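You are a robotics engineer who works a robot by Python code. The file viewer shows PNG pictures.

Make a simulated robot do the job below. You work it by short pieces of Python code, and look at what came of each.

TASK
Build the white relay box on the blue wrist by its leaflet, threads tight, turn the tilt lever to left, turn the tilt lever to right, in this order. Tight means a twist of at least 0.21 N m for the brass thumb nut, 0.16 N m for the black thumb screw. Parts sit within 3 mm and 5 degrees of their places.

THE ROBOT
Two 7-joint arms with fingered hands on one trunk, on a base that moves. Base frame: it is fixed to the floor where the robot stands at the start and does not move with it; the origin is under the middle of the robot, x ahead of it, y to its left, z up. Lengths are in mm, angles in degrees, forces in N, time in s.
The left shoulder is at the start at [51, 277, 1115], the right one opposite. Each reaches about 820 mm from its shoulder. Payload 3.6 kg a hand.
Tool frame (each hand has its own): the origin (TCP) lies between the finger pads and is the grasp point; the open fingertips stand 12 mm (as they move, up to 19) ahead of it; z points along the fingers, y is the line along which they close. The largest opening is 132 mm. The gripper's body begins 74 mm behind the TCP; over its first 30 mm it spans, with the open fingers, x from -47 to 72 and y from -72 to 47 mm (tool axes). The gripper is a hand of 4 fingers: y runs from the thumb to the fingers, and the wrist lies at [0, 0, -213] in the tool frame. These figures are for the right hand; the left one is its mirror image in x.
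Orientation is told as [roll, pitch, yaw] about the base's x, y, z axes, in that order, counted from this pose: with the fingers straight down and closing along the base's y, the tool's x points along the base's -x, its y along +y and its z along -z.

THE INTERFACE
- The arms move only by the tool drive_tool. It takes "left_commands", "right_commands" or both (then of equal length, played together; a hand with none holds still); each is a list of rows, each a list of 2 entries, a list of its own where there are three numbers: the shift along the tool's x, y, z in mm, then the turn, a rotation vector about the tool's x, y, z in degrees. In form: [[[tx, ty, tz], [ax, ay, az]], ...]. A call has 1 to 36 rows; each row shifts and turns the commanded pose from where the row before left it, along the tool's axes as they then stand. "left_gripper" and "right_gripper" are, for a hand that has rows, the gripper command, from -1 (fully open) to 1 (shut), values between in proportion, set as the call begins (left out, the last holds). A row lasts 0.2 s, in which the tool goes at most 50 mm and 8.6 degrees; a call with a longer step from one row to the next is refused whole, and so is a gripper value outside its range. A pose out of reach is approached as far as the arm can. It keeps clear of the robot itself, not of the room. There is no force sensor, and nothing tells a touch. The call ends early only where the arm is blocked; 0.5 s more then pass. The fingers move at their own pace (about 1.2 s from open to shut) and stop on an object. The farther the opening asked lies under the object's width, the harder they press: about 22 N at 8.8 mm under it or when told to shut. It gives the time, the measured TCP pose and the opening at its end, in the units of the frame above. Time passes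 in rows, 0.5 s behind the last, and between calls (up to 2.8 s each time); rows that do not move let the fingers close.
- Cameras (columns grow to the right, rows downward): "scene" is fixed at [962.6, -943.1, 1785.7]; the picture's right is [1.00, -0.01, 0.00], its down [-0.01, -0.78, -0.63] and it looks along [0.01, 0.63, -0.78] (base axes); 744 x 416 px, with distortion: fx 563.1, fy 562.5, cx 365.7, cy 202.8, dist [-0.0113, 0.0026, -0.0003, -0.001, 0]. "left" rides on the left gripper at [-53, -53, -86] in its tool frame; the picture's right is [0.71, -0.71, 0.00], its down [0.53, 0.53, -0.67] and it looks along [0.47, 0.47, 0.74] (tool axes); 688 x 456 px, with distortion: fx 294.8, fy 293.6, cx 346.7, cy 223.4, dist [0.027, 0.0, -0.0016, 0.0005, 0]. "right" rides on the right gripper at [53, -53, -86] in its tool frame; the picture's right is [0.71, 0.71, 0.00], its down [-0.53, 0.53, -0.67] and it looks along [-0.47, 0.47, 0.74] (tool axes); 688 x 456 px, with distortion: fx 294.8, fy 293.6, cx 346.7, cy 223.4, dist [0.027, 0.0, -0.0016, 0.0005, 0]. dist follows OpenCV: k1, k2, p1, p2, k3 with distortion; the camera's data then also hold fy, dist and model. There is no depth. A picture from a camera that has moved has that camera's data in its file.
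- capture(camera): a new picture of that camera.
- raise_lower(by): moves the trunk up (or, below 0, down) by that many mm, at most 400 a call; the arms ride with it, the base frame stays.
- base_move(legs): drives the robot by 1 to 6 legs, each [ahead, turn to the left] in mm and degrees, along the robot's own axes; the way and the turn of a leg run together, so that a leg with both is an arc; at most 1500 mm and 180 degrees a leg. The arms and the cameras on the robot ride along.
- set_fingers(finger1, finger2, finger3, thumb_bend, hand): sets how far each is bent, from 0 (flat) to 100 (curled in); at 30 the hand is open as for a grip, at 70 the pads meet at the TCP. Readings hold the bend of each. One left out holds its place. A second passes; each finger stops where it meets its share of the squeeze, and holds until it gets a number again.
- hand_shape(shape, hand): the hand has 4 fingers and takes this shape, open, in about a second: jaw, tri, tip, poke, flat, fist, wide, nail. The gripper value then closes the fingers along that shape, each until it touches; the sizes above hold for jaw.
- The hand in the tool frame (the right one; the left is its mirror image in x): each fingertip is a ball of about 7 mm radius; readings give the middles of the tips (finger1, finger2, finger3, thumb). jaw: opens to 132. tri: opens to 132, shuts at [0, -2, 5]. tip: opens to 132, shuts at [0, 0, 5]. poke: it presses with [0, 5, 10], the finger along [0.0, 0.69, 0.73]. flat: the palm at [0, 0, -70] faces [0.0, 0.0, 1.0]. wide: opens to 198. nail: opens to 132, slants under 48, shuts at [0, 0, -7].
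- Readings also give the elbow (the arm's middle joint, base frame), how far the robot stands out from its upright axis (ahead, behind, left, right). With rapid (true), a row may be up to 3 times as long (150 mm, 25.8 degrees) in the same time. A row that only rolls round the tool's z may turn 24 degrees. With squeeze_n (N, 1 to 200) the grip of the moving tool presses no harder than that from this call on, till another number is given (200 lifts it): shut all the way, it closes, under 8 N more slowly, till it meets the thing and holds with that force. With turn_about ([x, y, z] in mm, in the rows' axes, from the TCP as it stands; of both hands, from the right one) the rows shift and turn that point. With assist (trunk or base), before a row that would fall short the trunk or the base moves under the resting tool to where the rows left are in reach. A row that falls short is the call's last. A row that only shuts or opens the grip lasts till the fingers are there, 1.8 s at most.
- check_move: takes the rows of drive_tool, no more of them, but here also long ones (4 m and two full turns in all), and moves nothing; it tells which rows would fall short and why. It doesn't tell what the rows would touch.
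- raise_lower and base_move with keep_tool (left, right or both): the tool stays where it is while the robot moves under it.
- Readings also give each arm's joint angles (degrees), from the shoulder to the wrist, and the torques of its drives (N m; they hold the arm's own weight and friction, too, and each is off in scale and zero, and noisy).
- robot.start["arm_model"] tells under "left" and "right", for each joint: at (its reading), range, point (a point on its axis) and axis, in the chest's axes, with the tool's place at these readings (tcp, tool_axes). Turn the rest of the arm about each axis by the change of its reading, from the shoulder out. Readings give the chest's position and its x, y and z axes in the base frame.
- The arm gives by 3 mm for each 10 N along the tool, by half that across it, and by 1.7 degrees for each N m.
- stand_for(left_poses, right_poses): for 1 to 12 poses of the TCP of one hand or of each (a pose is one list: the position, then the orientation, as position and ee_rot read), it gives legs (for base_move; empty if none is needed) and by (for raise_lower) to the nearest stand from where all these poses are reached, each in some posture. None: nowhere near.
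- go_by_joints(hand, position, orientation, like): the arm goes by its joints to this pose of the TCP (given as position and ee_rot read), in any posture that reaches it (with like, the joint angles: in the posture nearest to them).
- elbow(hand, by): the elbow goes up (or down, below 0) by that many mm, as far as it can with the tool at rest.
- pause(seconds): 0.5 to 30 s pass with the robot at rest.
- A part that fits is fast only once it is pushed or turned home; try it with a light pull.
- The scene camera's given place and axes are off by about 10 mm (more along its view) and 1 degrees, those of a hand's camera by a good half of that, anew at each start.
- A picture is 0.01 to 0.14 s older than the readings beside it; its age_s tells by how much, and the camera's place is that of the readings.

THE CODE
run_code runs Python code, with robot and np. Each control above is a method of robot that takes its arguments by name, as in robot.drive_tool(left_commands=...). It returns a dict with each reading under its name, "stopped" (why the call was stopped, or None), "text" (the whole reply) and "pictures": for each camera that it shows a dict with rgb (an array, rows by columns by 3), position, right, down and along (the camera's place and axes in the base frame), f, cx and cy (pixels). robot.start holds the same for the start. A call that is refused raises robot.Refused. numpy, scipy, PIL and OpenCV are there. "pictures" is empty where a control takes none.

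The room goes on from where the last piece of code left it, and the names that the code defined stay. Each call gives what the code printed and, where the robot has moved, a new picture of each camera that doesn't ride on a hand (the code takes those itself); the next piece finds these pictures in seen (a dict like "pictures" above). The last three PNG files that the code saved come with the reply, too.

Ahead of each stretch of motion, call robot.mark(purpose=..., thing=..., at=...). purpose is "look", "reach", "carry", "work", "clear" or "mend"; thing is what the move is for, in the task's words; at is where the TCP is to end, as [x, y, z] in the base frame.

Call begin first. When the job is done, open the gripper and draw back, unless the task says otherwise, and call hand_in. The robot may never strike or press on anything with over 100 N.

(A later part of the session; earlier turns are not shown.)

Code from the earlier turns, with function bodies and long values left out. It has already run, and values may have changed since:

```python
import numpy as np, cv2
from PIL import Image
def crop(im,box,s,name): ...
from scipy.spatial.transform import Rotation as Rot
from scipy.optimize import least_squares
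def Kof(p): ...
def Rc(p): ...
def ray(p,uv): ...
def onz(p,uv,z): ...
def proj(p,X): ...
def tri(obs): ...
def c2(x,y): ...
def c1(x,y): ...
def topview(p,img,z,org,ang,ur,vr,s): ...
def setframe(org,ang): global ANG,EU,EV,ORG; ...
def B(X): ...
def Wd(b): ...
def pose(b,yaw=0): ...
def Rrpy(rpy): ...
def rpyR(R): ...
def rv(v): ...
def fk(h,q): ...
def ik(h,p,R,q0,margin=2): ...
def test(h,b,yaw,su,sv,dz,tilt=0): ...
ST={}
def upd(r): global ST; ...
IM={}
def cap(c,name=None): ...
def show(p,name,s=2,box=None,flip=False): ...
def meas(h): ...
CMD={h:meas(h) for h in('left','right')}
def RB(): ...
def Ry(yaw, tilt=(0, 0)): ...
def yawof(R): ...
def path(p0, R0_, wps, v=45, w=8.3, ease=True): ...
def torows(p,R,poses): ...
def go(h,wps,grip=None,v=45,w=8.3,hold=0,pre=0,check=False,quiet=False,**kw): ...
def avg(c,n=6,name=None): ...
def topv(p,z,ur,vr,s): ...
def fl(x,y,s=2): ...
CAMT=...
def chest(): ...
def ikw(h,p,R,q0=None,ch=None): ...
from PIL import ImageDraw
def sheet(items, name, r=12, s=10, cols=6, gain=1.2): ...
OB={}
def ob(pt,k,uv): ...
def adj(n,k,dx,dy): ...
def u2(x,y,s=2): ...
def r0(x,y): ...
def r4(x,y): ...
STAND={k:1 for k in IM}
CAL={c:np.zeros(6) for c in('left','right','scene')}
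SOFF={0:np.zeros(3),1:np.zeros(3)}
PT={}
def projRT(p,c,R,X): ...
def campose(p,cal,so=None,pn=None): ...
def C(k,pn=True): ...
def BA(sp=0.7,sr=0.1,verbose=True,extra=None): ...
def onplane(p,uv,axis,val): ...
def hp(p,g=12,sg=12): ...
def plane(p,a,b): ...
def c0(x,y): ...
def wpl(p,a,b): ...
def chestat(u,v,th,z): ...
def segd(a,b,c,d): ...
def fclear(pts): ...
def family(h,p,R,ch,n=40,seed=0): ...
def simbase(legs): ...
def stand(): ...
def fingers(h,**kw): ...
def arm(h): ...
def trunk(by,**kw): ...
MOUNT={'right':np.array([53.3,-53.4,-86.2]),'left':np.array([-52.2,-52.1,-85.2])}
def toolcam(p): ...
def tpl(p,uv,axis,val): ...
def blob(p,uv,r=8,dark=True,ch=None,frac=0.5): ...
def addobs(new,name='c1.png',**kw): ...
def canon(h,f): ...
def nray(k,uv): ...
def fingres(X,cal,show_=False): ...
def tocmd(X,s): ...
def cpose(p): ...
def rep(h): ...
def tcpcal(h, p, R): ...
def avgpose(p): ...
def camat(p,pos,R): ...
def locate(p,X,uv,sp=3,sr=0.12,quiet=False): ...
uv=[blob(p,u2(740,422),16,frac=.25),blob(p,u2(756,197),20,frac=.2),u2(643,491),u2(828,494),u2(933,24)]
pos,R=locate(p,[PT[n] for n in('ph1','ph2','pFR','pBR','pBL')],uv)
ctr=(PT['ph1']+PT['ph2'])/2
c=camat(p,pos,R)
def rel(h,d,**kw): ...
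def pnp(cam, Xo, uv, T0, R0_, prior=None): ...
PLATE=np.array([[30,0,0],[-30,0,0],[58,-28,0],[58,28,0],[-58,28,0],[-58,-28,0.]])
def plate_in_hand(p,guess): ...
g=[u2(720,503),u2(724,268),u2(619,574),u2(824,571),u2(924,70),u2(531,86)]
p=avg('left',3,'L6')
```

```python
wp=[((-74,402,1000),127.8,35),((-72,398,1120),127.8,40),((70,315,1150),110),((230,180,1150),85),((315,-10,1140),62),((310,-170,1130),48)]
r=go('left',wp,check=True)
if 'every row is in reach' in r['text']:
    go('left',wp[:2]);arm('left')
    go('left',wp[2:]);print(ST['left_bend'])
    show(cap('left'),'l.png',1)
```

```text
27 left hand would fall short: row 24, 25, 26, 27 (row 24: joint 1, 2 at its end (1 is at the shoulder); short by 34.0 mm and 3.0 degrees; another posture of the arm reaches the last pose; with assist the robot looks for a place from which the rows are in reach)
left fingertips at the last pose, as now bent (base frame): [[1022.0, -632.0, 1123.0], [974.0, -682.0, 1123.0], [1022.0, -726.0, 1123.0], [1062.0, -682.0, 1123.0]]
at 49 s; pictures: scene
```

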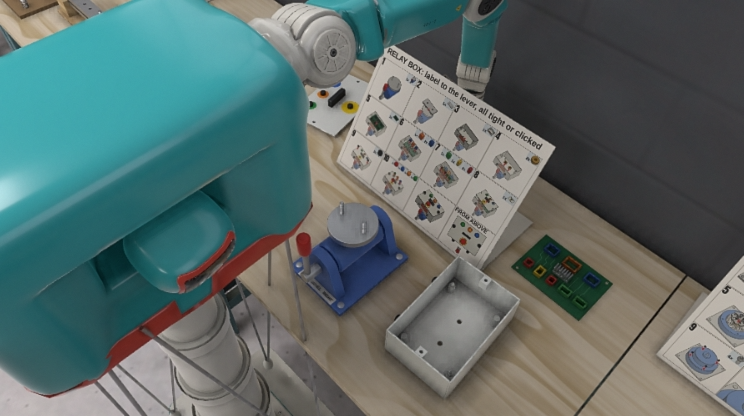

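```python
def simq(h,wps,v=45,w=8.3,every=2,ch=None):
    q=np.array(ST[h+'_joint angles'])
    for i,(p_,R_) in enumerate(path(*CMD[h],[(Wd(x[0]),x[1] if isinstance(x[1],np.ndarray) else Ry(x[1]),*x[2:]) for x in wps],v,w)):
        q,e,pts=ikw(h,p_,R_,q,ch)
        if i%every==0 or e>1:print(i+1,B(p_).round(),q.round(),round(e,1),pts[3].round(),round(fclear(pts)))
tail=[((230,180,1150),85),((340,-10,1140),62),((330,-170,1130),48)]
A=[((-74,402,1000),127.8,35),((-72,398,1120),127.8,40),((70,315,1150),110)]+tail
Bv=[((-72,405,930),127.8,35),((-20,400,1010),127.8,40),((90,395,1118),127.8,40),((170,280,1140),105)]+tail
Cv=[((-74,402,930),127.8,35),((-72,398,1120),172,40),((70,315,1155),140),((230,200,1200),100)]+tail[1:]
for w_ in(A,Bv,Cv): go('left',w_,check=True)
simq('left',A);simq('left',Bv)
```

```text
27 left hand would fall short: row 23, 24, 25, 26, 27 (row 23: joint 1, 2 at its end (1 is at the shoulder); short by 15.0 mm and 1.0 degrees; another posture of the arm reaches the last pose; with assist the robot looks for a place from which the rows are in reach)
left fingertips at the last pose, as now bent (base frame): [[1036.0, -647.0, 1123.0], [988.0, -697.0, 1123.0], [1036.0, -741.0, 1123.0], [1076.0, -697.0, 1123.0]]
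26 every row is in reach
left fingertips at the last pose, as now bent (base frame): [[1036.0, -647.0, 1123.0], [988.0, -697.0, 1123.0], [1036.0, -741.0, 1123.0], [1076.0, -697.0, 1123.0]]
28 every row is in reach
left fingertips at the last pose, as now bent (base frame): [[1036.0, -647.0, 1123.0], [988.0, -698.0, 1123.0], [1036.0, -741.0, 1123.0], [1076.0, -697.0, 1123.0]]
1 [-73. 410. 887.] [  25.   96. -125.   77.   30.   23.   11.] 0.1 [ -25.  284. 1356.] 91
3 [-74. 406. 944.] [  38.  107. -132.   86.   13.   22.   22.] 0.3 [ -44.  276. 1414.] 115
5 [ -74.  402. 1000.] [  42.  120. -127.   93.  -17.   25.   45.] 0.1 [ -84.  257. 1463.] 156
7 [ -73.  400. 1060.] [  36.  130. -116.   98.  -28.   32.   54.] 0.0 [-108.  231. 1505.] 208
9 [ -72.  398. 1120.] [  33.  139. -108.  100.  -32.   40.   57.] 0.0 [-123.  201. 1539.] 264
11 [  -1.  357. 1135.] [ 25. 141. -91. 111. -40.  39.  67.] 0.0 [-107.  189. 1559.] 270
13 [  70.  315. 1150.] [ 20. 142. -74. 118. -46.  41.  77.] 0.0 [ -88.  186. 1568.] 283
15 [ 134.  261. 1150.] [ 14. 138. -56. 123. -55.  43.  88.] 0.0 [ -65.  195. 1563.] 291
17 [ 198.  207. 1150.] [  6. 129. -33. 124. -64.  52. 100.] 0.2 [ -37.  223. 1532.] 309
19 [ 252.  142. 1148.] [ 16.  94. -15. 124. -86.  87. 115.] 0.2 [  -1.  281. 1373.] 295
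21 [ 296.   66. 1144.] [ 37.  75. -28. 123. -94. 101. 119.] 0.1 [  86.  258. 1303.] 226
23 [ 340.  -10. 1140.] [ 49.  59. -38. 116. -99. 107. 119.] 0.0 [ 164.  207. 1275.] 219
25 [ 335.  -90. 1135.] [  55.   48.  -44.  117. -102.  109.  124.] 0.0 [ 209.  156. 1261.] 245
27 [ 330. -170. 1130.] [  61.   35.  -50.  113. -104.  109.  126.] 0.0 [ 246.   92. 1254.] 300
1 [-73. 410. 883.] [  25.   95. -125.   76.   31.   23.   11.] 0.0 [ -24.  284. 1352.] 89
3 [-72. 405. 930.] [  35.  104. -131.   85.   18.   21.   18.] 0.2 [ -38.  279. 1401.] 105
5 [-37. 402. 983.] [  48.  116. -129.   92.  -27.   24.   57.] 0.0 [ -72.  264. 1449.] 141
7 [   8.  399. 1037.] [  44.  124. -111.   97.  -47.   34.   78.] 0.1 [ -91.  249. 1478.] 186
9 [  62.  396. 1091.] [ 44. 127. -97.  98. -55.  46.  90.] 0.0 [ -95.  242. 1491.] 235
11 [ 110.  366. 1124.] [ 45. 127. -87. 103. -61.  54.  96.] 0.0 [ -95.  239. 1496.] 259
13 [ 150.  309. 1134.] [ 46. 126. -79. 112. -68.  57. 101.] 0.0 [ -89.  241. 1495.] 268
15 [ 190.  247. 1143.] [ 48. 122. -71. 120. -74.  62. 105.] 0.0 [ -70.  251. 1483.] 289
17 [ 230.  180. 1150.] [ 52. 112. -64. 125. -79.  70. 109.] 0.0 [ -31.  265. 1455.] 324
19 [ 274.  104. 1146.] [ 57.  96. -60. 125. -84.  79. 117.] 0.0 [  42.  270. 1410.] 330
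21 [ 318.   28. 1142.] [ 63.  78. -60. 121. -89.  87. 121.] 0.0 [ 126.  244. 1370.] 299
23 [ 338.  -50. 1138.] [ 68.  64. -63. 118. -92.  91. 124.] 0.0 [ 189.  199. 1348.] 294
25 [ 332. -130. 1132.] [ 73.  51. -66. 116. -94.  92. 128.] 0.0 [ 237.  143. 1335.] 320
at 49 s; pictures: scene
```

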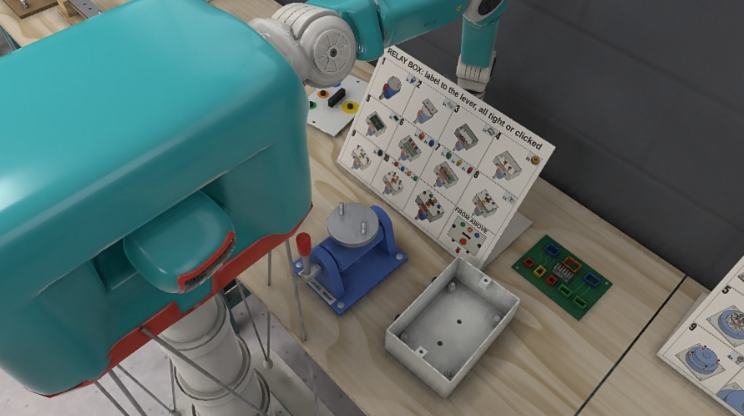

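```python
go('left',Bv);print(ST['left_bend'])
p=cap('left');show(p,'l.png',1)
if max(ST['left_bend'])<57:
    r=upd(robot.base_move(legs=[[0,88]]));print(r['text'].split('\n')[-2:]);stand()
    for h in CMD: CMD[h]=meas(h);rep(h)
    show(avg('left',3,'L7'),'l.png',1.5);show(avg('right',3,'R5'),'r.png',1.5,flip=True)
    STAND['L7']=STAND['R5']=3;SOFF[3]=np.zeros(3)
```

```text
left joints allow a turn about the tool's z of: [300.0, -40.0]
left B [ 330.79 -168.82 1129.59] yaw 47.9 err [ 0.79  1.18 -0.41] rot [-0.14 -0.09 -0.13] read [0.3 0.8 1.6] gap 49.5 q [ 72.  42. -62. 114. -96.  97. 129.]
[43.0, 45.0, 47.0, 53.0]
['chest position: [724.0, -565.4, 1340.9]', 'chest axes: [[0.7369, 0.676, -0.0001], [-0.676, 0.7369, 0.0014], [0.001, -0.001, 1.0]]']
stand [  21.33 -312.  ] th 0.4 chest z 1340.9
left B [-107.45   70.98 1131.5 ] yaw 135.7 err [-0.37  0.65 -0.4 ] rot [-0.02 -0.01  0.03] read [0. 0. 0.] gap 48.9 q [ 72.  43. -62. 114. -96.  97. 129.]
right B [ 250.45   74.6  1230.85] yaw 3.2 err [-1.06 -1.93 -1.25] rot [-0.14  0.08  0.17] read [0. 0. 0.] gap 132.3 q [  72.   60.  -47.  118.   98. -107.  -20.]
at 60 s; pictures: scene, l.png, r.png
```

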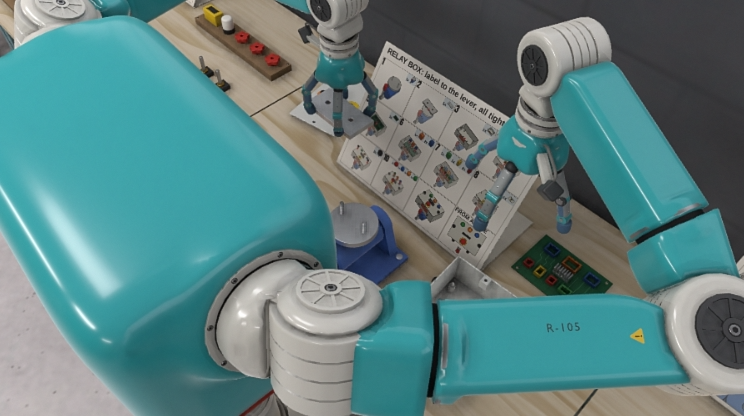

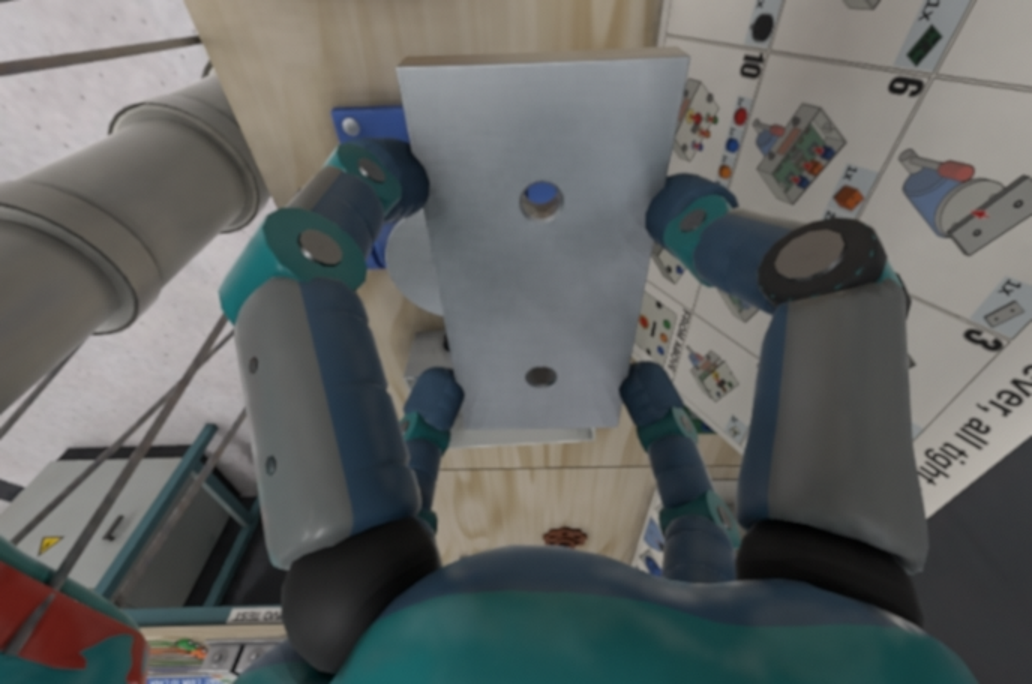

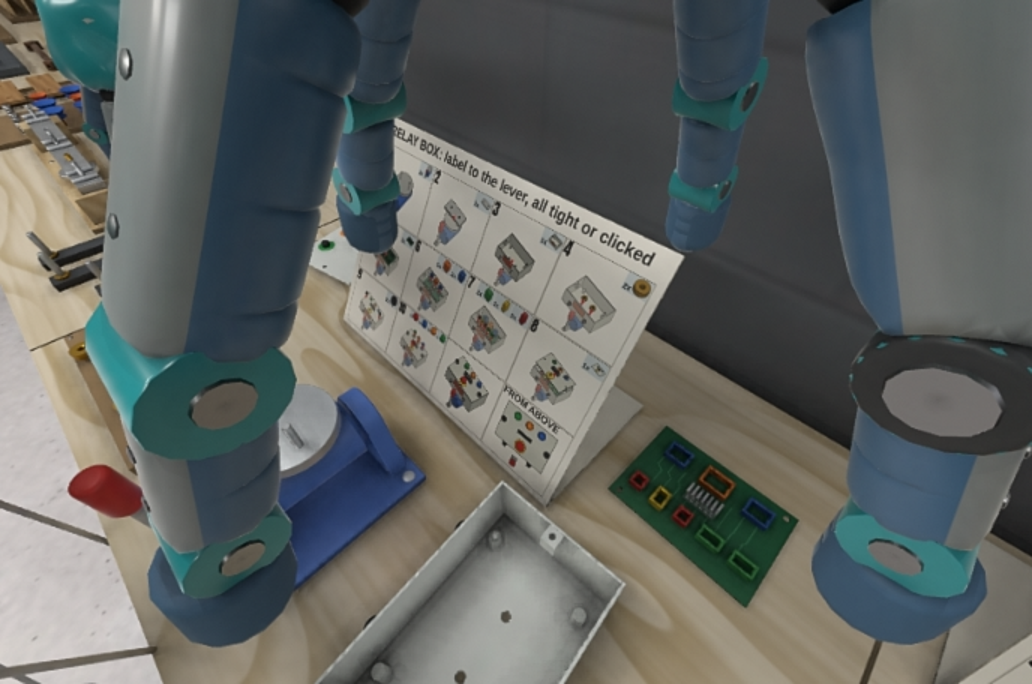

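```python
def mkposes(h,wps,v=45,w=8.3):
    wps=[(Wd(x[0]),x[1] if isinstance(x[1],np.ndarray) else (CMD[h][1] if x[1] is None else Ry(x[1])),*x[2:]) for x in wps]
    return path(*CMD[h],wps,v,w)
def go2(L,Rt,gl=None,gr=None,v=45,w=8.3,check=False,dl=0,dr=0,**kw):
    ps={'left':[CMD['left']]*dl+mkposes('left',L,v,w),'right':[CMD['right']]*dr+mkposes('right',Rt,v,w)}
    n=max(len(x) for x in ps.values())
    for h in ps: ps[h]=ps[h]+[ps[h][-1] if ps[h] else CMD[h]]*(n-len(ps[h]))
    a={h+'_commands':torows(*CMD[h],ps[h]) for h in ps}
    if check:
        r=robot.check_move(**a);print(n,r['text']);return r
    if gl is not None:a['left_gripper']=float(gl)
    if gr is not None:a['right_gripper']=float(gr)
    r=upd(robot.drive_tool(**a,**kw))
    ex=[l for l in r['text'].split('\n') if not l.startswith(('left_','right_','time_s','trunk','robot x','stands','chest'))]
    if ex: print('\n'.join(ex))
    for h in ps: CMD[h]=ps[h][-1];rep(h)
    return r
L=[((-112,11,1018),135.5,25)];Rt=[((178,10,1000),43)]
r=go2(L,Rt,check=True)
if 'fall short' not in r['text']:
    go2(L,Rt)
    show(avg('left',3,'L8'),'l.png',2);show(avg('right',3,'R6'),'r.png',2,flip=True)
    STAND['L8']=STAND['R6']=3
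```

```text
6 every row is in reach
left fingertips at the last pose, as now bent (base frame): [[822.0, -244.0, 1010.0], [871.0, -295.0, 1011.0], [917.0, -248.0, 1010.0], [875.0, -207.0, 1010.0]]
right fingertips at the last pose, as now bent (base frame): [[1059.0, -534.0, 994.0], [993.0, -456.0, 994.0], [1071.0, -391.0, 994.0], [1138.0, -468.0, 994.0]]
left joints allow a turn about the tool's z of: [320.0, -50.0]
right joints allow a turn about the tool's z of: [230.0, -140.0]
left B [-113.81   12.9  1016.23] yaw 135.3 err [-1.81  1.9  -1.77] rot [ 0.1  -0.17 -0.2 ] read [-0.6  0.2 -0.4] gap 48.9 q [  59.   41.  -72.  122. -113.   90.  135.]
right B [177.25   7.69 996.28] yaw 43.4 err [-0.75 -2.31 -3.72] rot [-0.19 -0.24  0.43] read [-1.4 -1.5 -4.2] gap 132.3 q [ 58.  46. -76. 124.  66. -86. -44.]
at 62 s; pictures: scene, l.png, r.png
```

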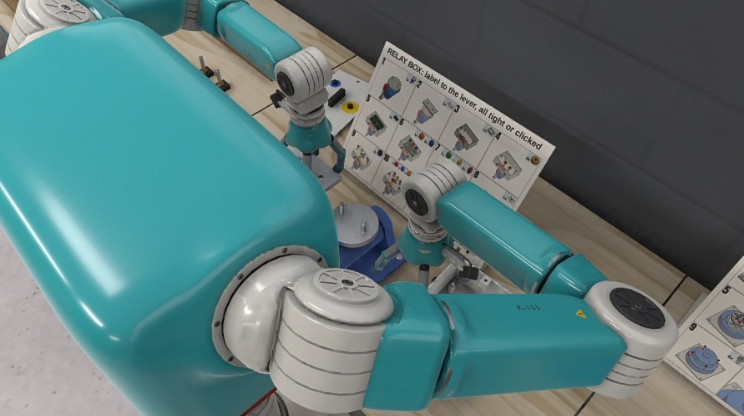

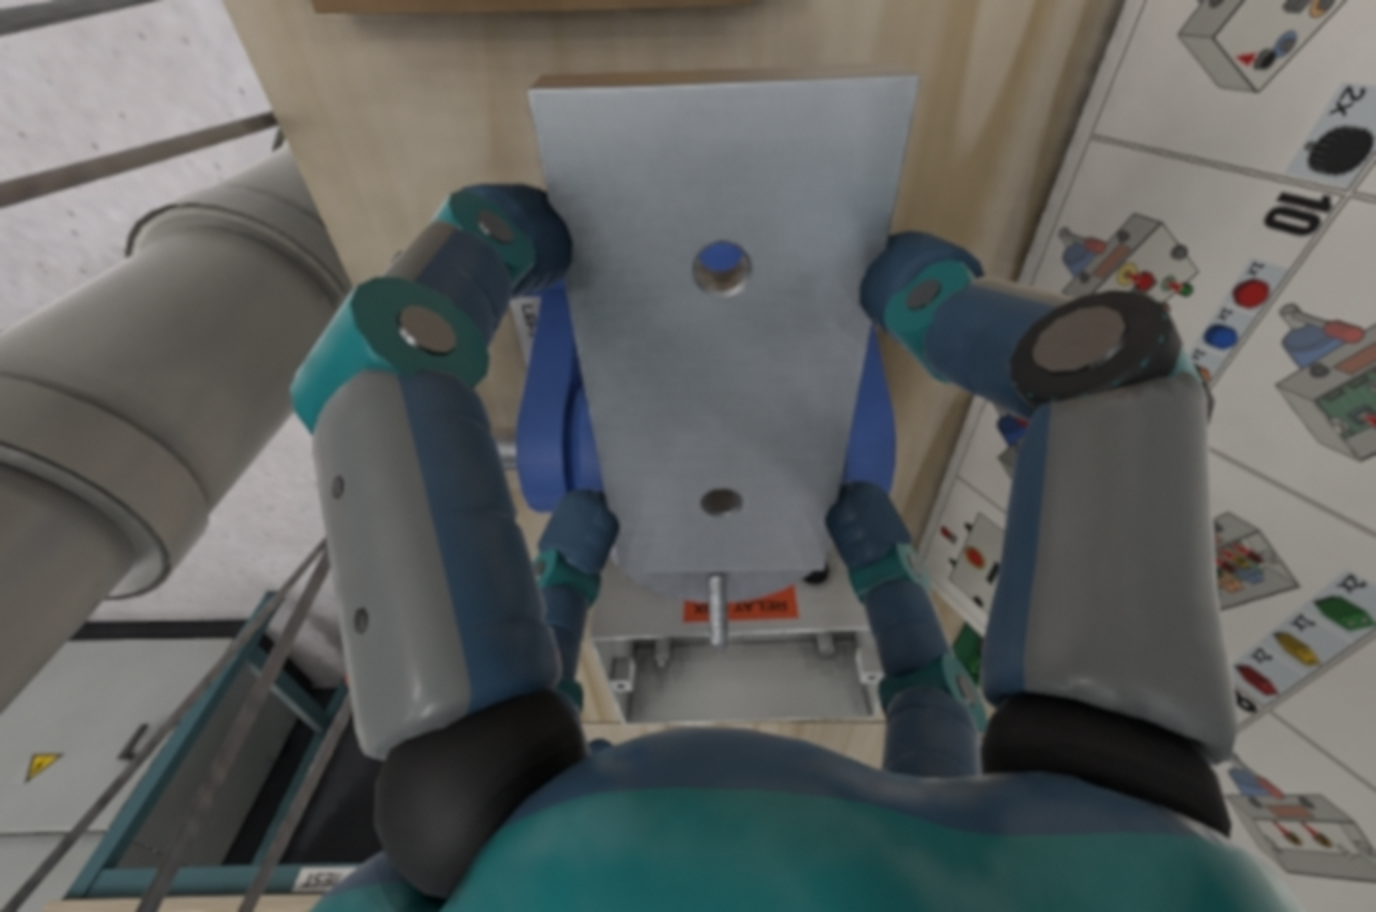

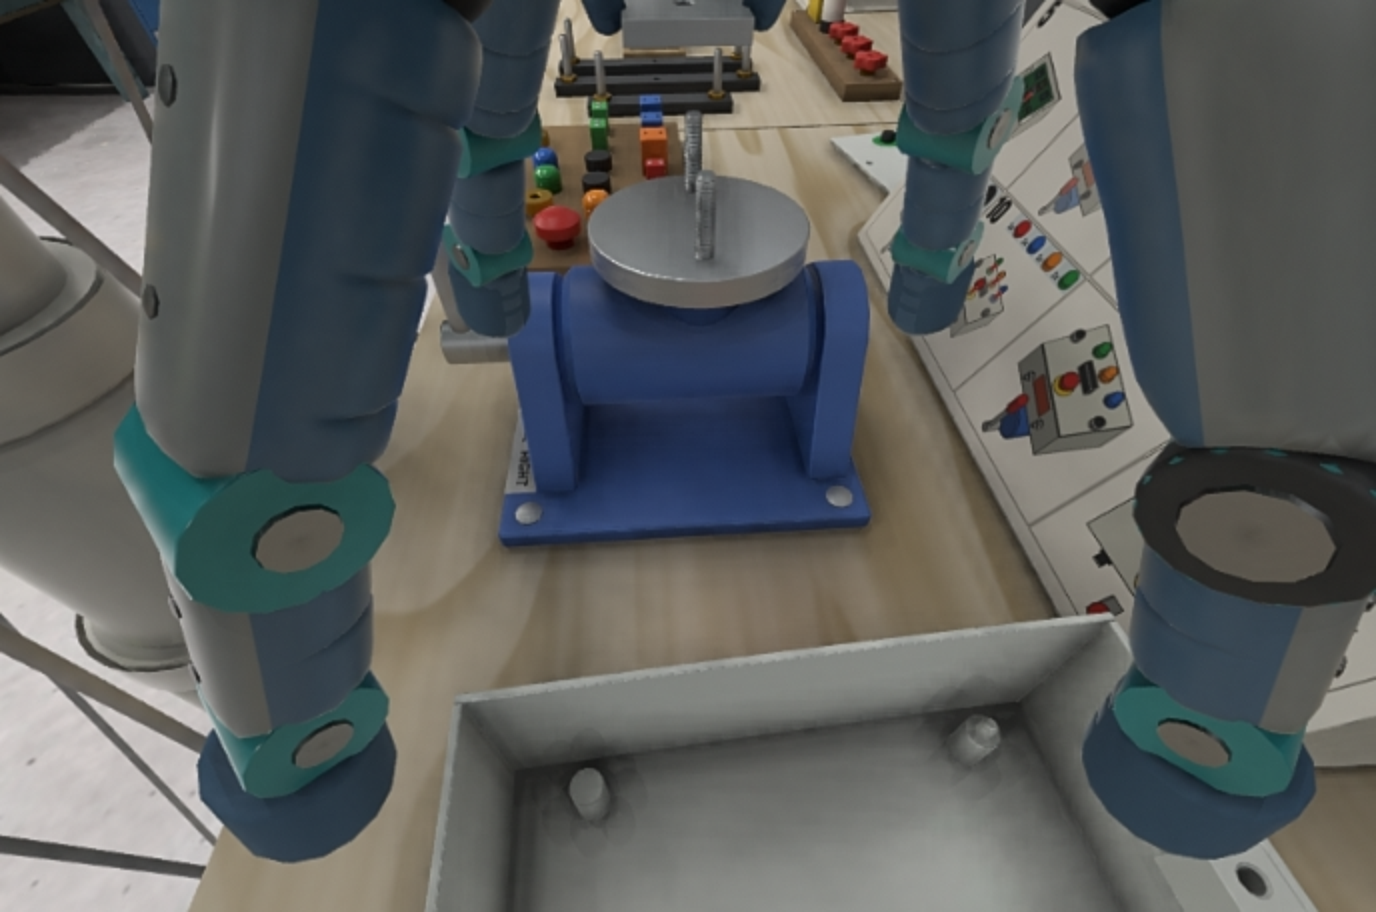

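```python
def zoom(p,c,r,name,s=None,flip=False,gain=None,pts=None,grid=10):
    # unflipped crop round c with a pixel grid on its border
    s=s or int(600/r);T=2*r*s;x0,y0=int(round(c[0]))-r,int(round(c[1]))-r
    M=np.array([[1/s,0,x0+.5/s],[0,1/s,y0+.5/s]])
    t=cv2.warpAffine(np.asarray(p['rgb'],np.float32),M,(T,T),flags=cv2.INTER_CUBIC|cv2.WARP_INVERSE_MAP)
    t=t*(gain or min(3,235/max(1,np.percentile(t,99.5))));im=Image.fromarray(t.clip(0,255).astype(np.uint8));d=ImageDraw.Draw(im)
    for k in range(-(-x0//grid)*grid,x0+2*r,grid):d.line([(k-x0)*s,0,(k-x0)*s,8],fill=(255,255,0));d.text(((k-x0)*s+2,8),str(k),fill=(255,255,0))
    for k in range(-(-y0//grid)*grid,y0+2*r,grid):d.line([0,(k-y0)*s,8,(k-y0)*s],fill=(255,255,0));d.text((10,(k-y0)*s-4),str(k),fill=(255,255,0))
    if pts is not None:
        for q in np.atleast_2d(pts):
            x,y=(q[0]-x0)*s,(q[1]-y0)*s;d.ellipse([x-1.5,y-1.5,x+1.5,y+1.5],fill=(255,0,255))
    im.save(name);print(name,'px = (%d,%d) + xy/%d'%(x0,y0,s));return lambda x,y:(x0+x/s,y0+y/s)
za=zoom(IM['R6'],(338,360),60,'c1.png');zb=zoom(IM['L8'],(360,300),40,'c2.png')
```

```text
c1.png px = (278,300) + xy/10
c2.png px = (320,260) + xy/15
at 62 s; pictures: c1.png, c2.png
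```

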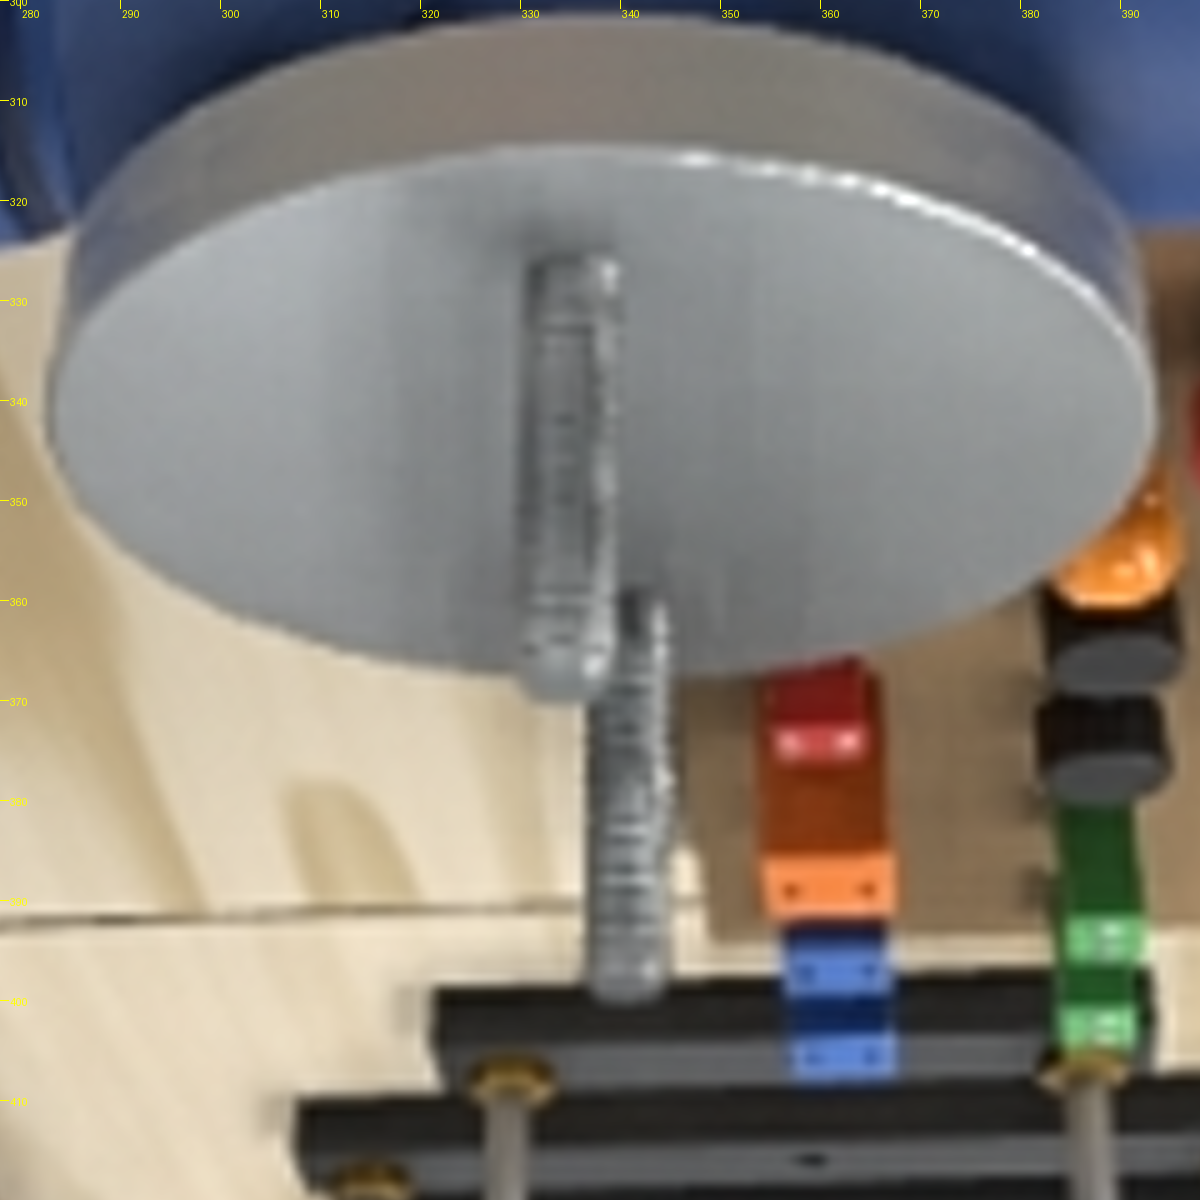

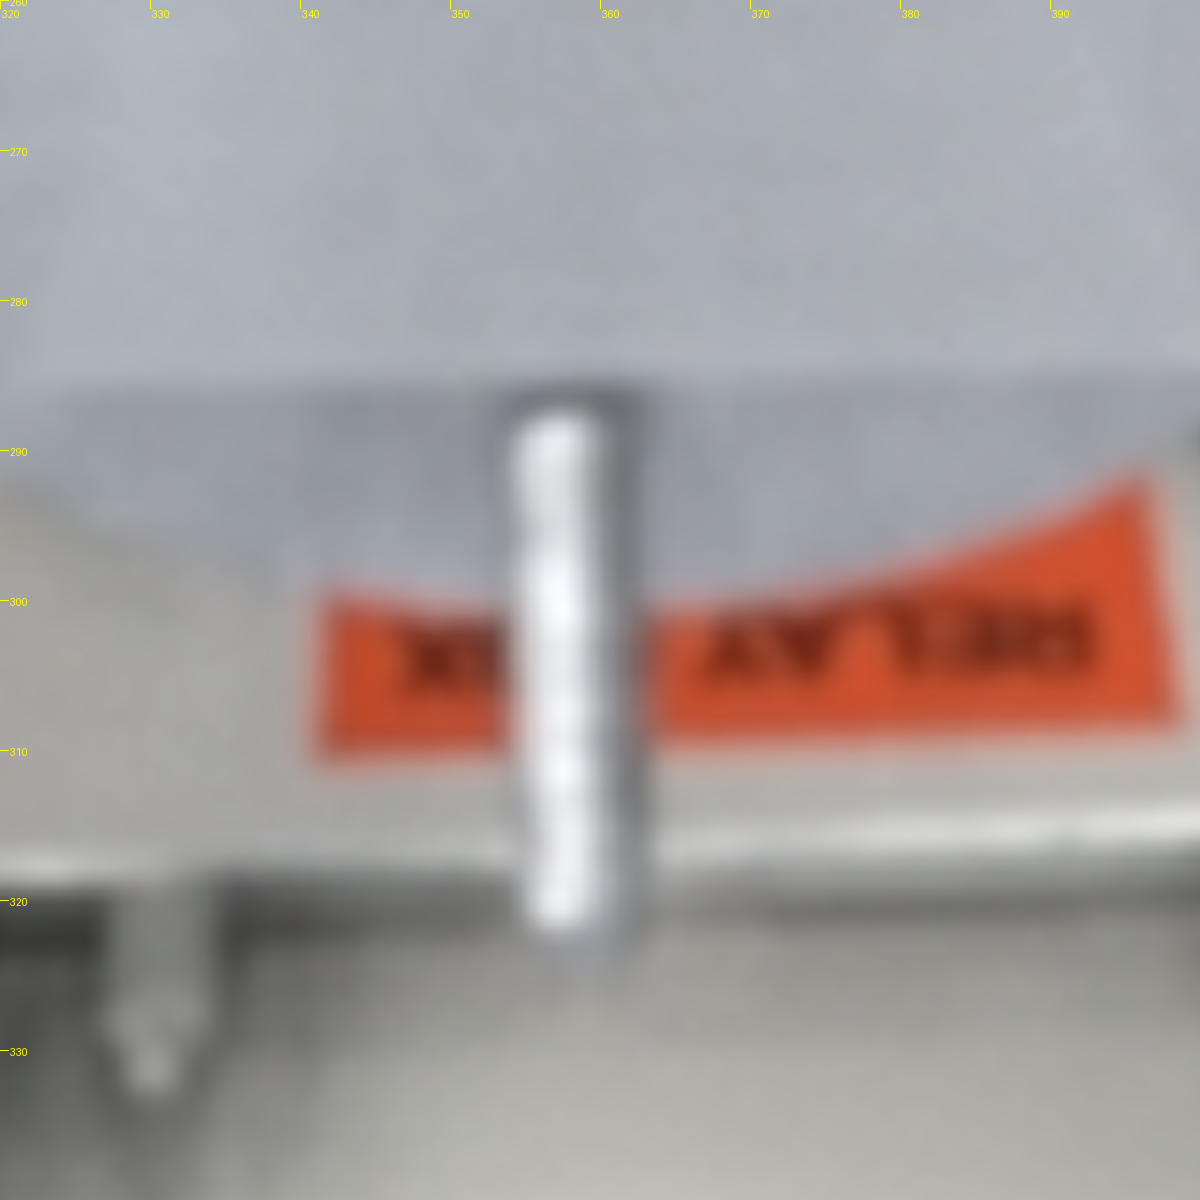

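```python
def fl15(x,y): return fl(x,y,1.5)
new={'studR':[('R6',(334.4,368.2)),('L8',(358.7,322.8)),('R5',fl15(284,426))],'studL':[('R6',(340.6,398.6))],
'wbBR':[('R6',fl(839,496)),('R5',fl15(408,476))],'wbFR':[('R6',fl(528,513))],'wbFL':[('L7',u2(351,126,1.5))],
'boxBL':[('R6',fl(1111,614)),('R5',fl15(502,482))],'boxFL':[('R6',fl(456,696))],'bossB':[('R6',fl(1252,880)),('R5',fl15(553,537)),('L8',u2(870,677))],'bossF':[('L8',u2(621,686))],
'boxBR':[('R5',fl15(626,585)),('L8',u2(882,722))],'boxFR':[('L8',u2(622,724))],'holeB':[('R5',fl15(506,617))],'orTop':[('R6',(360.8,388.8))],'pcbFL':[('R5',fl15(609,490))],'pcbBL':[('R5',fl15(666,426))],'pcbFR':[('R5',fl15(747,605))],'leafTR':[('R5',fl15(683,255))]}
addobs(new)
```

```text
at 62 s; pictures: c1.png
```

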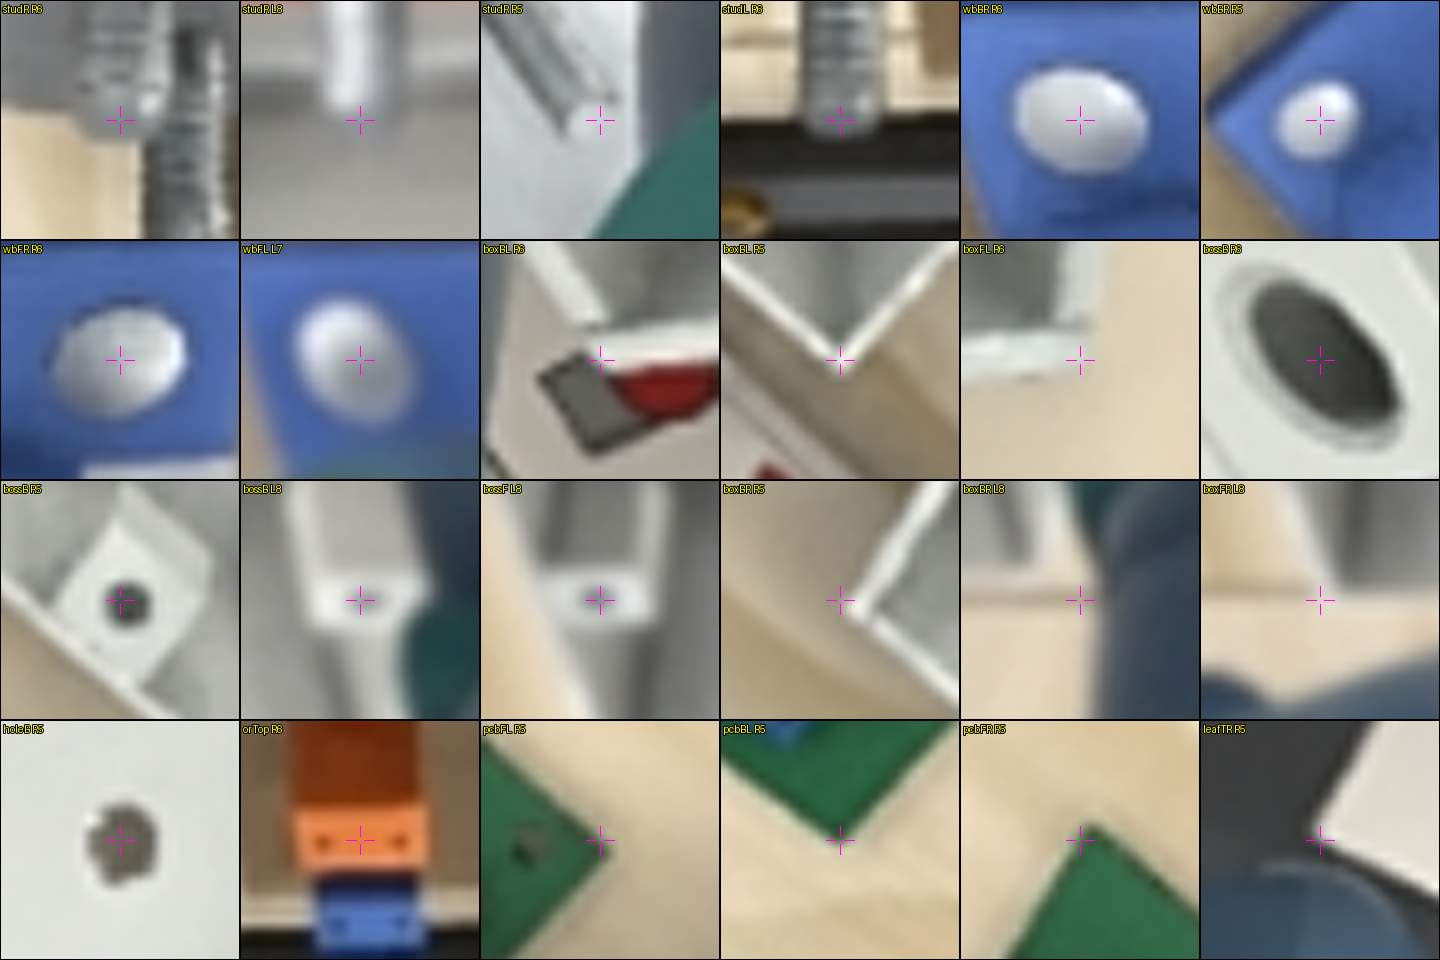

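```python
adj('boxBL','R6',2,12);adj('boxBL','R5',0,18);adj('boxFL','R6',18,14);adj('bossB','R6',5,-3);adj('bossB','R5',6,4);adj('bossB','L8',3,0);adj('boxBR','R5',3,12);del OB['boxBR']['L8'],OB['boxFR']['L8']
adj('holeB','R5',2,3);adj('pcbFL','R5',14,11);adj('pcbBL','R5',0,9);adj('pcbFR','R5',8,-14);adj('leafTR','R5',-11,-3);adj('wbBR','R5',-3,2);adj('wbFL','L7',-3,2);adj('wbFR','R6',-1,3);adj('studR','R5',-4,-2)
def fuse(p):
    if p['cam']=='scene' or p.get('fused'):return p
    pos,R=avgpose(p);h=p['cam'];Rr=R@CAMT[h][1]
    p.update(position=pos+R@MOUNT[h],right=Rr[:,0],down=Rr[:,1],along=Rr[:,2],tcp=pos,rot=rpyR(R),fused=True);p.pop('_R',None);return p
for p in IM.values():fuse(p)
_cap=cap
def cap(c,name=None):
    p=fuse(_cap(c,name))
    if c!='scene':p['cmd']=CMD[c]
    return p
FIXSTAND=3;SOFF[3]=np.zeros(3)
BA(extra=fingres,verbose=2)
T,R,uv=plate_in_hand(IM['L8'],[u2(720,502),u2(722,268),u2(618,573),u2(824,570),u2(917,76),u2(529,90)])
HP=(T,R)
```

```text
cost 110.3454963034716
left [-7.68  1.09 -6.29  0.04 -0.21 -0.51] +- [0.44 0.72 0.93 0.11 0.12 0.11]
right [ 6.84 -4.22  9.51  0.38 -0.    0.24] +- [0.39 0.73 0.87 0.1  0.1  0.1 ]
scene [  6.83  -5.86 -10.17  -0.59  -0.12  -1.29] +- [2.37 2.51 2.1  0.12 0.12 0.11]
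{0: array([-4.05,  0.96,  0.44]), 1: array([-0.29,  3.6 ,  0.25]), 2: array([-1.46,  2.92,  0.07]), 3: array([0., 0., 0.])}
L1 [ 0.43 -0.   -0.1   0.01 -0.06 -0.06] rms 0.20 []
L2 [ 0.01  0.02  0.27 -0.04 -0.02 -0.  ] rms 0.23 []
L3 [-0.06  0.07 -0.29  0.02  0.02 -0.  ] rms 0.20 []
L7 [ 0.3  -0.38  0.16 -0.06 -0.04  0.02] rms 0.14 []
L8 [-0.37  0.25 -0.28  0.05  0.    0.09] rms 0.46 []
R0 [-0.12  0.03 -0.32  0.02  0.01  0.05] rms 0.11 []
R1 [ 0.37 -0.08 -1.08  0.02 -0.01 -0.05] rms 0.27 []
R2 [-0.42  0.05  0.72  0.05 -0.04  0.05] rms 0.27 []
R3 [ 0.16  0.16 -0.12 -0.05  0.02  0.06] rms 0.28 []
R4 [-0.55 -0.01  0.34  0.02  0.05  0.09] rms 0.32 []
R5 [ 0.88 -2.23  0.08 -0.3   0.   -0.47] rms 0.55 [('pcbFR', [0.3, -1.6])]
R6 [-0.66  2.12  0.6   0.2   0.    0.28] rms 0.23 []
S [ 0.  0.  0. -0. -0.  0.] rms 0.27 []
pcbFL [220.05 246.09 820.35] [0.9 1.1 1.5]
pcbFR [383.79 248.86 820.85] [1.  1.1 1.5]
pcbBL [217.46 366.56 819.47] [1.  1.2 1.3]
pcbBR [381.5  368.44 822.07] [1.6 1.5 2. ]
boxBL [157.25 142.5  894.11] [0.7 0.8 1.1]
boxBR [295.14 157.24 895.  ] [0.8 0.9 1.1]
boxFR [316.19 -51.43 894.16] [0.9 0.9 1.2]
boxFL [179.38 -66.26 895.82] [0.8 0.8 1.3]
holeB [234.1   75.51 821.68] [0.8 0.9 1.3]
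holeF [239.91  16.24 821.41] [0.9 0.9 1.3]
bossB [227.81 139.21 893.93] [0.7 0.8 1. ]
bossF [246.69 -48.35 894.34] [0.8 1.  1.2]
footBR [180.29 369.2  821.48] [1.  1.2 1.3]
wbBR [ 57.45  86.69 830.02] [0.8 1.  1.4]
wbFR [ 63.25 -73.94 830.24] [1.  1.  1.6]
leafTR [ 178.63  332.64 1080.22] [1.6 3.  2.2]
nutA [-391.01 -131.19  851.24] [1.4 1.3 1.6]
nutB [-253.37 -111.08  851.1 ] [1.1 1.1 1.4]
trayFLs [-445.48 -142.14  837.27] [1.5 1.5 1.8]
trayBRs [-175.42   14.58  837.53] [1.  1.  1.9]
lidholeB [-418.38  387.68  821.43] [1.6 5.4 5.8]
lidholeF [-369.25  200.75  826.69] [1.5 1.8 2. ]
lidY [-350.99  303.22  832.29] [1.3 1.8 2.1]
lidBlue [-447.78  333.24  832.55] [1.5 2.2 2.2]
lidOr [-434.7   282.27  832.19] [1.4 1.9 2.1]
studL [-32.48  12.54 982.54] [0.7 0.7 1. ]
studR [ 28.65  14.66 983.14] [0.6 0.7 1. ]
wbFL [-61.71 -79.64 828.01] [0.8 0.9 1.5]
orTop [-336.67  -11.59  868.86] [1.2 1.1 1.4]
ph1 [-50.63 416.95 827.13] [1.3 1.4 1.6]
ph2 [-110.24  424.14  826.97] [1.4 1.5 1.8]
pFR [-25.44 385.92 827.17] [1.2 1.3 1.5]
pBR [-19.68 441.74 828.02] [1.3 1.4 1.5]
pBL [-134.33  456.48  827.47] [1.5 1.6 1.8]
plate in tool [-2.52  1.24  8.62] normal [-0.01 -0.01 -1.  ] axis [ 0.73  0.68 -0.01] res [ 0.   0.1  0.2  1.1  0.7 -0.1 -0.7  0.  -0.3 -0.4  0.2 -0.5]
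at 62 s; pictures: none, as the robot has not moved
```

```python
LEVEL=[['pcbFL','pcbFR','pcbBL','pcbBR'],['boxBL','boxBR','boxFR','boxFL','bossB','bossF'],['holeB','holeF'],['wbBR','wbFR','wbFL'],['studL','studR'],['nutA','nutB'],['trayFLs','trayBRs'],['ph1','ph2','pFR','pBR','pBL'],['lidY','lidBlue','lidOr'],['lidholeB','lidholeF']]
DIST=[('studL','studR',60),('ph1','ph2',60),('holeB','holeF',60)]
def extra(X,cal):
    o=fingres(X,cal)
    for g in LEVEL:
        z=np.array([X[n][2] for n in g if n in X]);o+=list((z-z.mean())/0.3)
    for a,b,d in DIST:o.append((np.linalg.norm(X[a]-X[b])-d)/0.15)
    return o
BA(sp=1.0,sr=0.2,extra=extra,verbose=2)
T,R,uv=plate_in_hand(IM['L8'],[u2(720,502),u2(722,268),u2(618,573),u2(824,570),u2(917,76),u2(529,90)]);HP=(T,R)
```

```text
cost 78.12615006149825
left [-7.77  0.45 -6.9  -0.1  -0.2  -0.42] +- [0.47 0.75 1.07 0.13 0.15 0.14]
right [ 7.02 -4.89  9.03  0.25  0.01  0.36] +- [0.42 0.75 0.98 0.11 0.12 0.11]
scene [  5.8   -4.79 -10.36  -0.53  -0.03  -1.12] +- [2.49 2.65 2.34 0.13 0.13 0.12]
{0: array([-2.01,  0.46,  0.23]), 1: array([0.45, 3.37, 0.19]), 2: array([-0.85,  0.95,  0.14]), 3: array([0., 0., 0.])}
L1 [ 0.46 -0.16  0.24  0.02 -0.1  -0.11] rms 0.18 []
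L2 [-0.    0.04  0.08 -0.03  0.03  0.04] rms 0.24 []
L3 [-0.05  0.02 -0.29  0.    0.03  0.  ] rms 0.22 []
L7 [ 0.37 -0.59  0.26 -0.19 -0.1   0.06] rms 0.10 []
L8 [-0.63  0.46 -0.35  0.1   0.03  0.14] rms 0.21 []
R0 [-0.13  0.03 -0.26 -0.01 -0.03  0.1 ] rms 0.12 []
R1 [ 0.62 -0.19 -1.3  -0.01  0.01 -0.07] rms 0.21 []
R2 [-0.74  0.07  0.56 -0.01 -0.04  0.05] rms 0.24 []
R3 [ 0.19  0.51 -0.14 -0.09  0.04  0.13] rms 0.22 []
R4 [-0.51 -0.03  0.42  0.03  0.1   0.18] rms 0.31 []
R5 [ 0.6  -2.49  0.49 -0.39  0.   -0.81] rms 0.30 []
R6 [-0.25  2.3   0.24  0.3  -0.03  0.36] rms 0.16 []
S [ 0.  0.  0. -0. -0.  0.] rms 0.28 [('studR', [0.4, -1.3])]
pcbFL [221.06 245.63 820.45] [1.  1.2 1.3]
pcbFR [384.73 248.2  820.43] [1.2 1.3 1.3]
pcbBL [219.21 365.58 820.39] [1.2 1.4 1.3]
pcbBR [382.84 368.68 820.5 ] [1.4 1.6 1.4]
boxBL [157.92 142.29 894.43] [0.9 1.  1.1]
boxBR [295.94 156.65 894.56] [1.  1.1 1.1]
boxFR [316.66 -52.27 894.41] [1.1 1.1 1.1]
boxFL [179.29 -66.37 894.51] [0.9 0.9 1.1]
holeB [234.49  75.1  821.71] [0.9 1.  1.3]
holeF [240.35  15.42 821.71] [1.  1.  1.3]
bossB [228.36 138.87 894.21] [0.9 1.  1.1]
bossF [246.96 -48.73 894.37] [1.  1.1 1.2]
footBR [181.87 368.33 822.2 ] [1.1 1.4 1.3]
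wbBR [ 57.77  86.81 830.29] [0.9 1.  1.3]
wbFR [ 63.19 -73.79 830.22] [1.  1.  1.3]
leafTR [ 180.58  332.19 1080.41] [1.7 3.  2.3]
nutA [-390.16 -129.69  852.63] [1.6 1.5 1.5]
nutB [-252.96 -110.16  852.51] [1.3 1.3 1.4]
trayFLs [-444.34 -140.53  839.16] [1.7 1.6 1.6]
trayBRs [-174.4    15.22  839.14] [1.1 1.1 1.7]
lidholeB [-411.59  385.38  828.42] [1.8 2.5 2.2]
lidholeF [-367.14  201.69  828.45] [1.7 2.  2.2]
lidY [-348.34  303.57  834.44] [1.5 2.  2.3]
lidBlue [-444.83  333.88  834.5 ] [1.8 2.4 2.3]
lidOr [-431.87  282.94  834.43] [1.7 2.2 2.3]
studL [-31.57  12.85 983.12] [0.8 0.8 1. ]
studR [ 28.41  14.9  983.06] [0.8 0.8 1. ]
wbFL [-61.05 -79.15 830.17] [1.  1.1 1.3]
orTop [-335.54  -10.6   870.37] [1.4 1.3 1.4]
ph1 [-49.83 416.   828.15] [1.5 1.6 1.4]
ph2 [-109.39  423.14  828.19] [1.6 1.6 1.4]
pFR [-24.71 385.08 828.16] [1.4 1.5 1.4]
pBR [-18.58 440.84 828.31] [1.5 1.6 1.4]
pBL [-133.39  455.46  828.25] [1.7 1.7 1.4]
plate in tool [-2.99  0.84  8.38] normal [-0.01 -0.01 -1.  ] axis [ 0.73  0.68 -0.02] res [ 0.   0.1  0.2  1.1  0.7 -0.1 -0.7  0.  -0.3 -0.4  0.2 -0.5]
at 62 s; pictures: none, as the robot has not moved
```

```python
def objpose(b,ang): return Wd(b),RB()@rv([0,0,np.radians(ang)])
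def handfor(inh,b,ang):
    Xo,Ro=objpose(b,ang);R=Ro@inh[1].T;return Xo-R@inh[0],R
SC=B((PT['studL']+PT['studR'])/2);d=B(PT['studR'])-B(PT['studL']);SA=np.degrees(np.arctan2(d[1],d[0]));print(SC,SA)
pos,R=handfor(HP,(SC[0],SC[1],SC[2]+8+4),SA);print(B(pos),rpyR(R),yawof(R))
go('left',[(B(pos)+[-15,0,5],R,35),(B(pos),R,10)])
a=avg('left',3,'L9');b=avg('right',3,'R7');STAND['L9']=STAND['R7']=3
show(a,'l.png',1.5)
za=zoom(b,(338,395),60,'c1.png');zb=zoom(a,(361,134),25,'c2.png')
```

```text
[ -1.58  13.88 983.09] 1.9505911780078602
[   0.07   16.57 1003.45] [ -0.74  -0.56 177.18] 135.08079874053118
left joints allow a turn about the tool's z of: [320.0, -50.0]
left B [  -0.65   17.75 1002.52] yaw 135.2 err [-0.72  1.18 -0.93] rot [-0.15 -0.31  0.14] read [-0.7  0.7 -1.1] gap 48.9 q [  63.   20.  -75.  104. -115.   92.  139.]
c1.png px = (278,335) + xy/10
c2.png px = (336,109) + xy/24
at 63 s; pictures: scene, l.png, c1.png, c2.png
```

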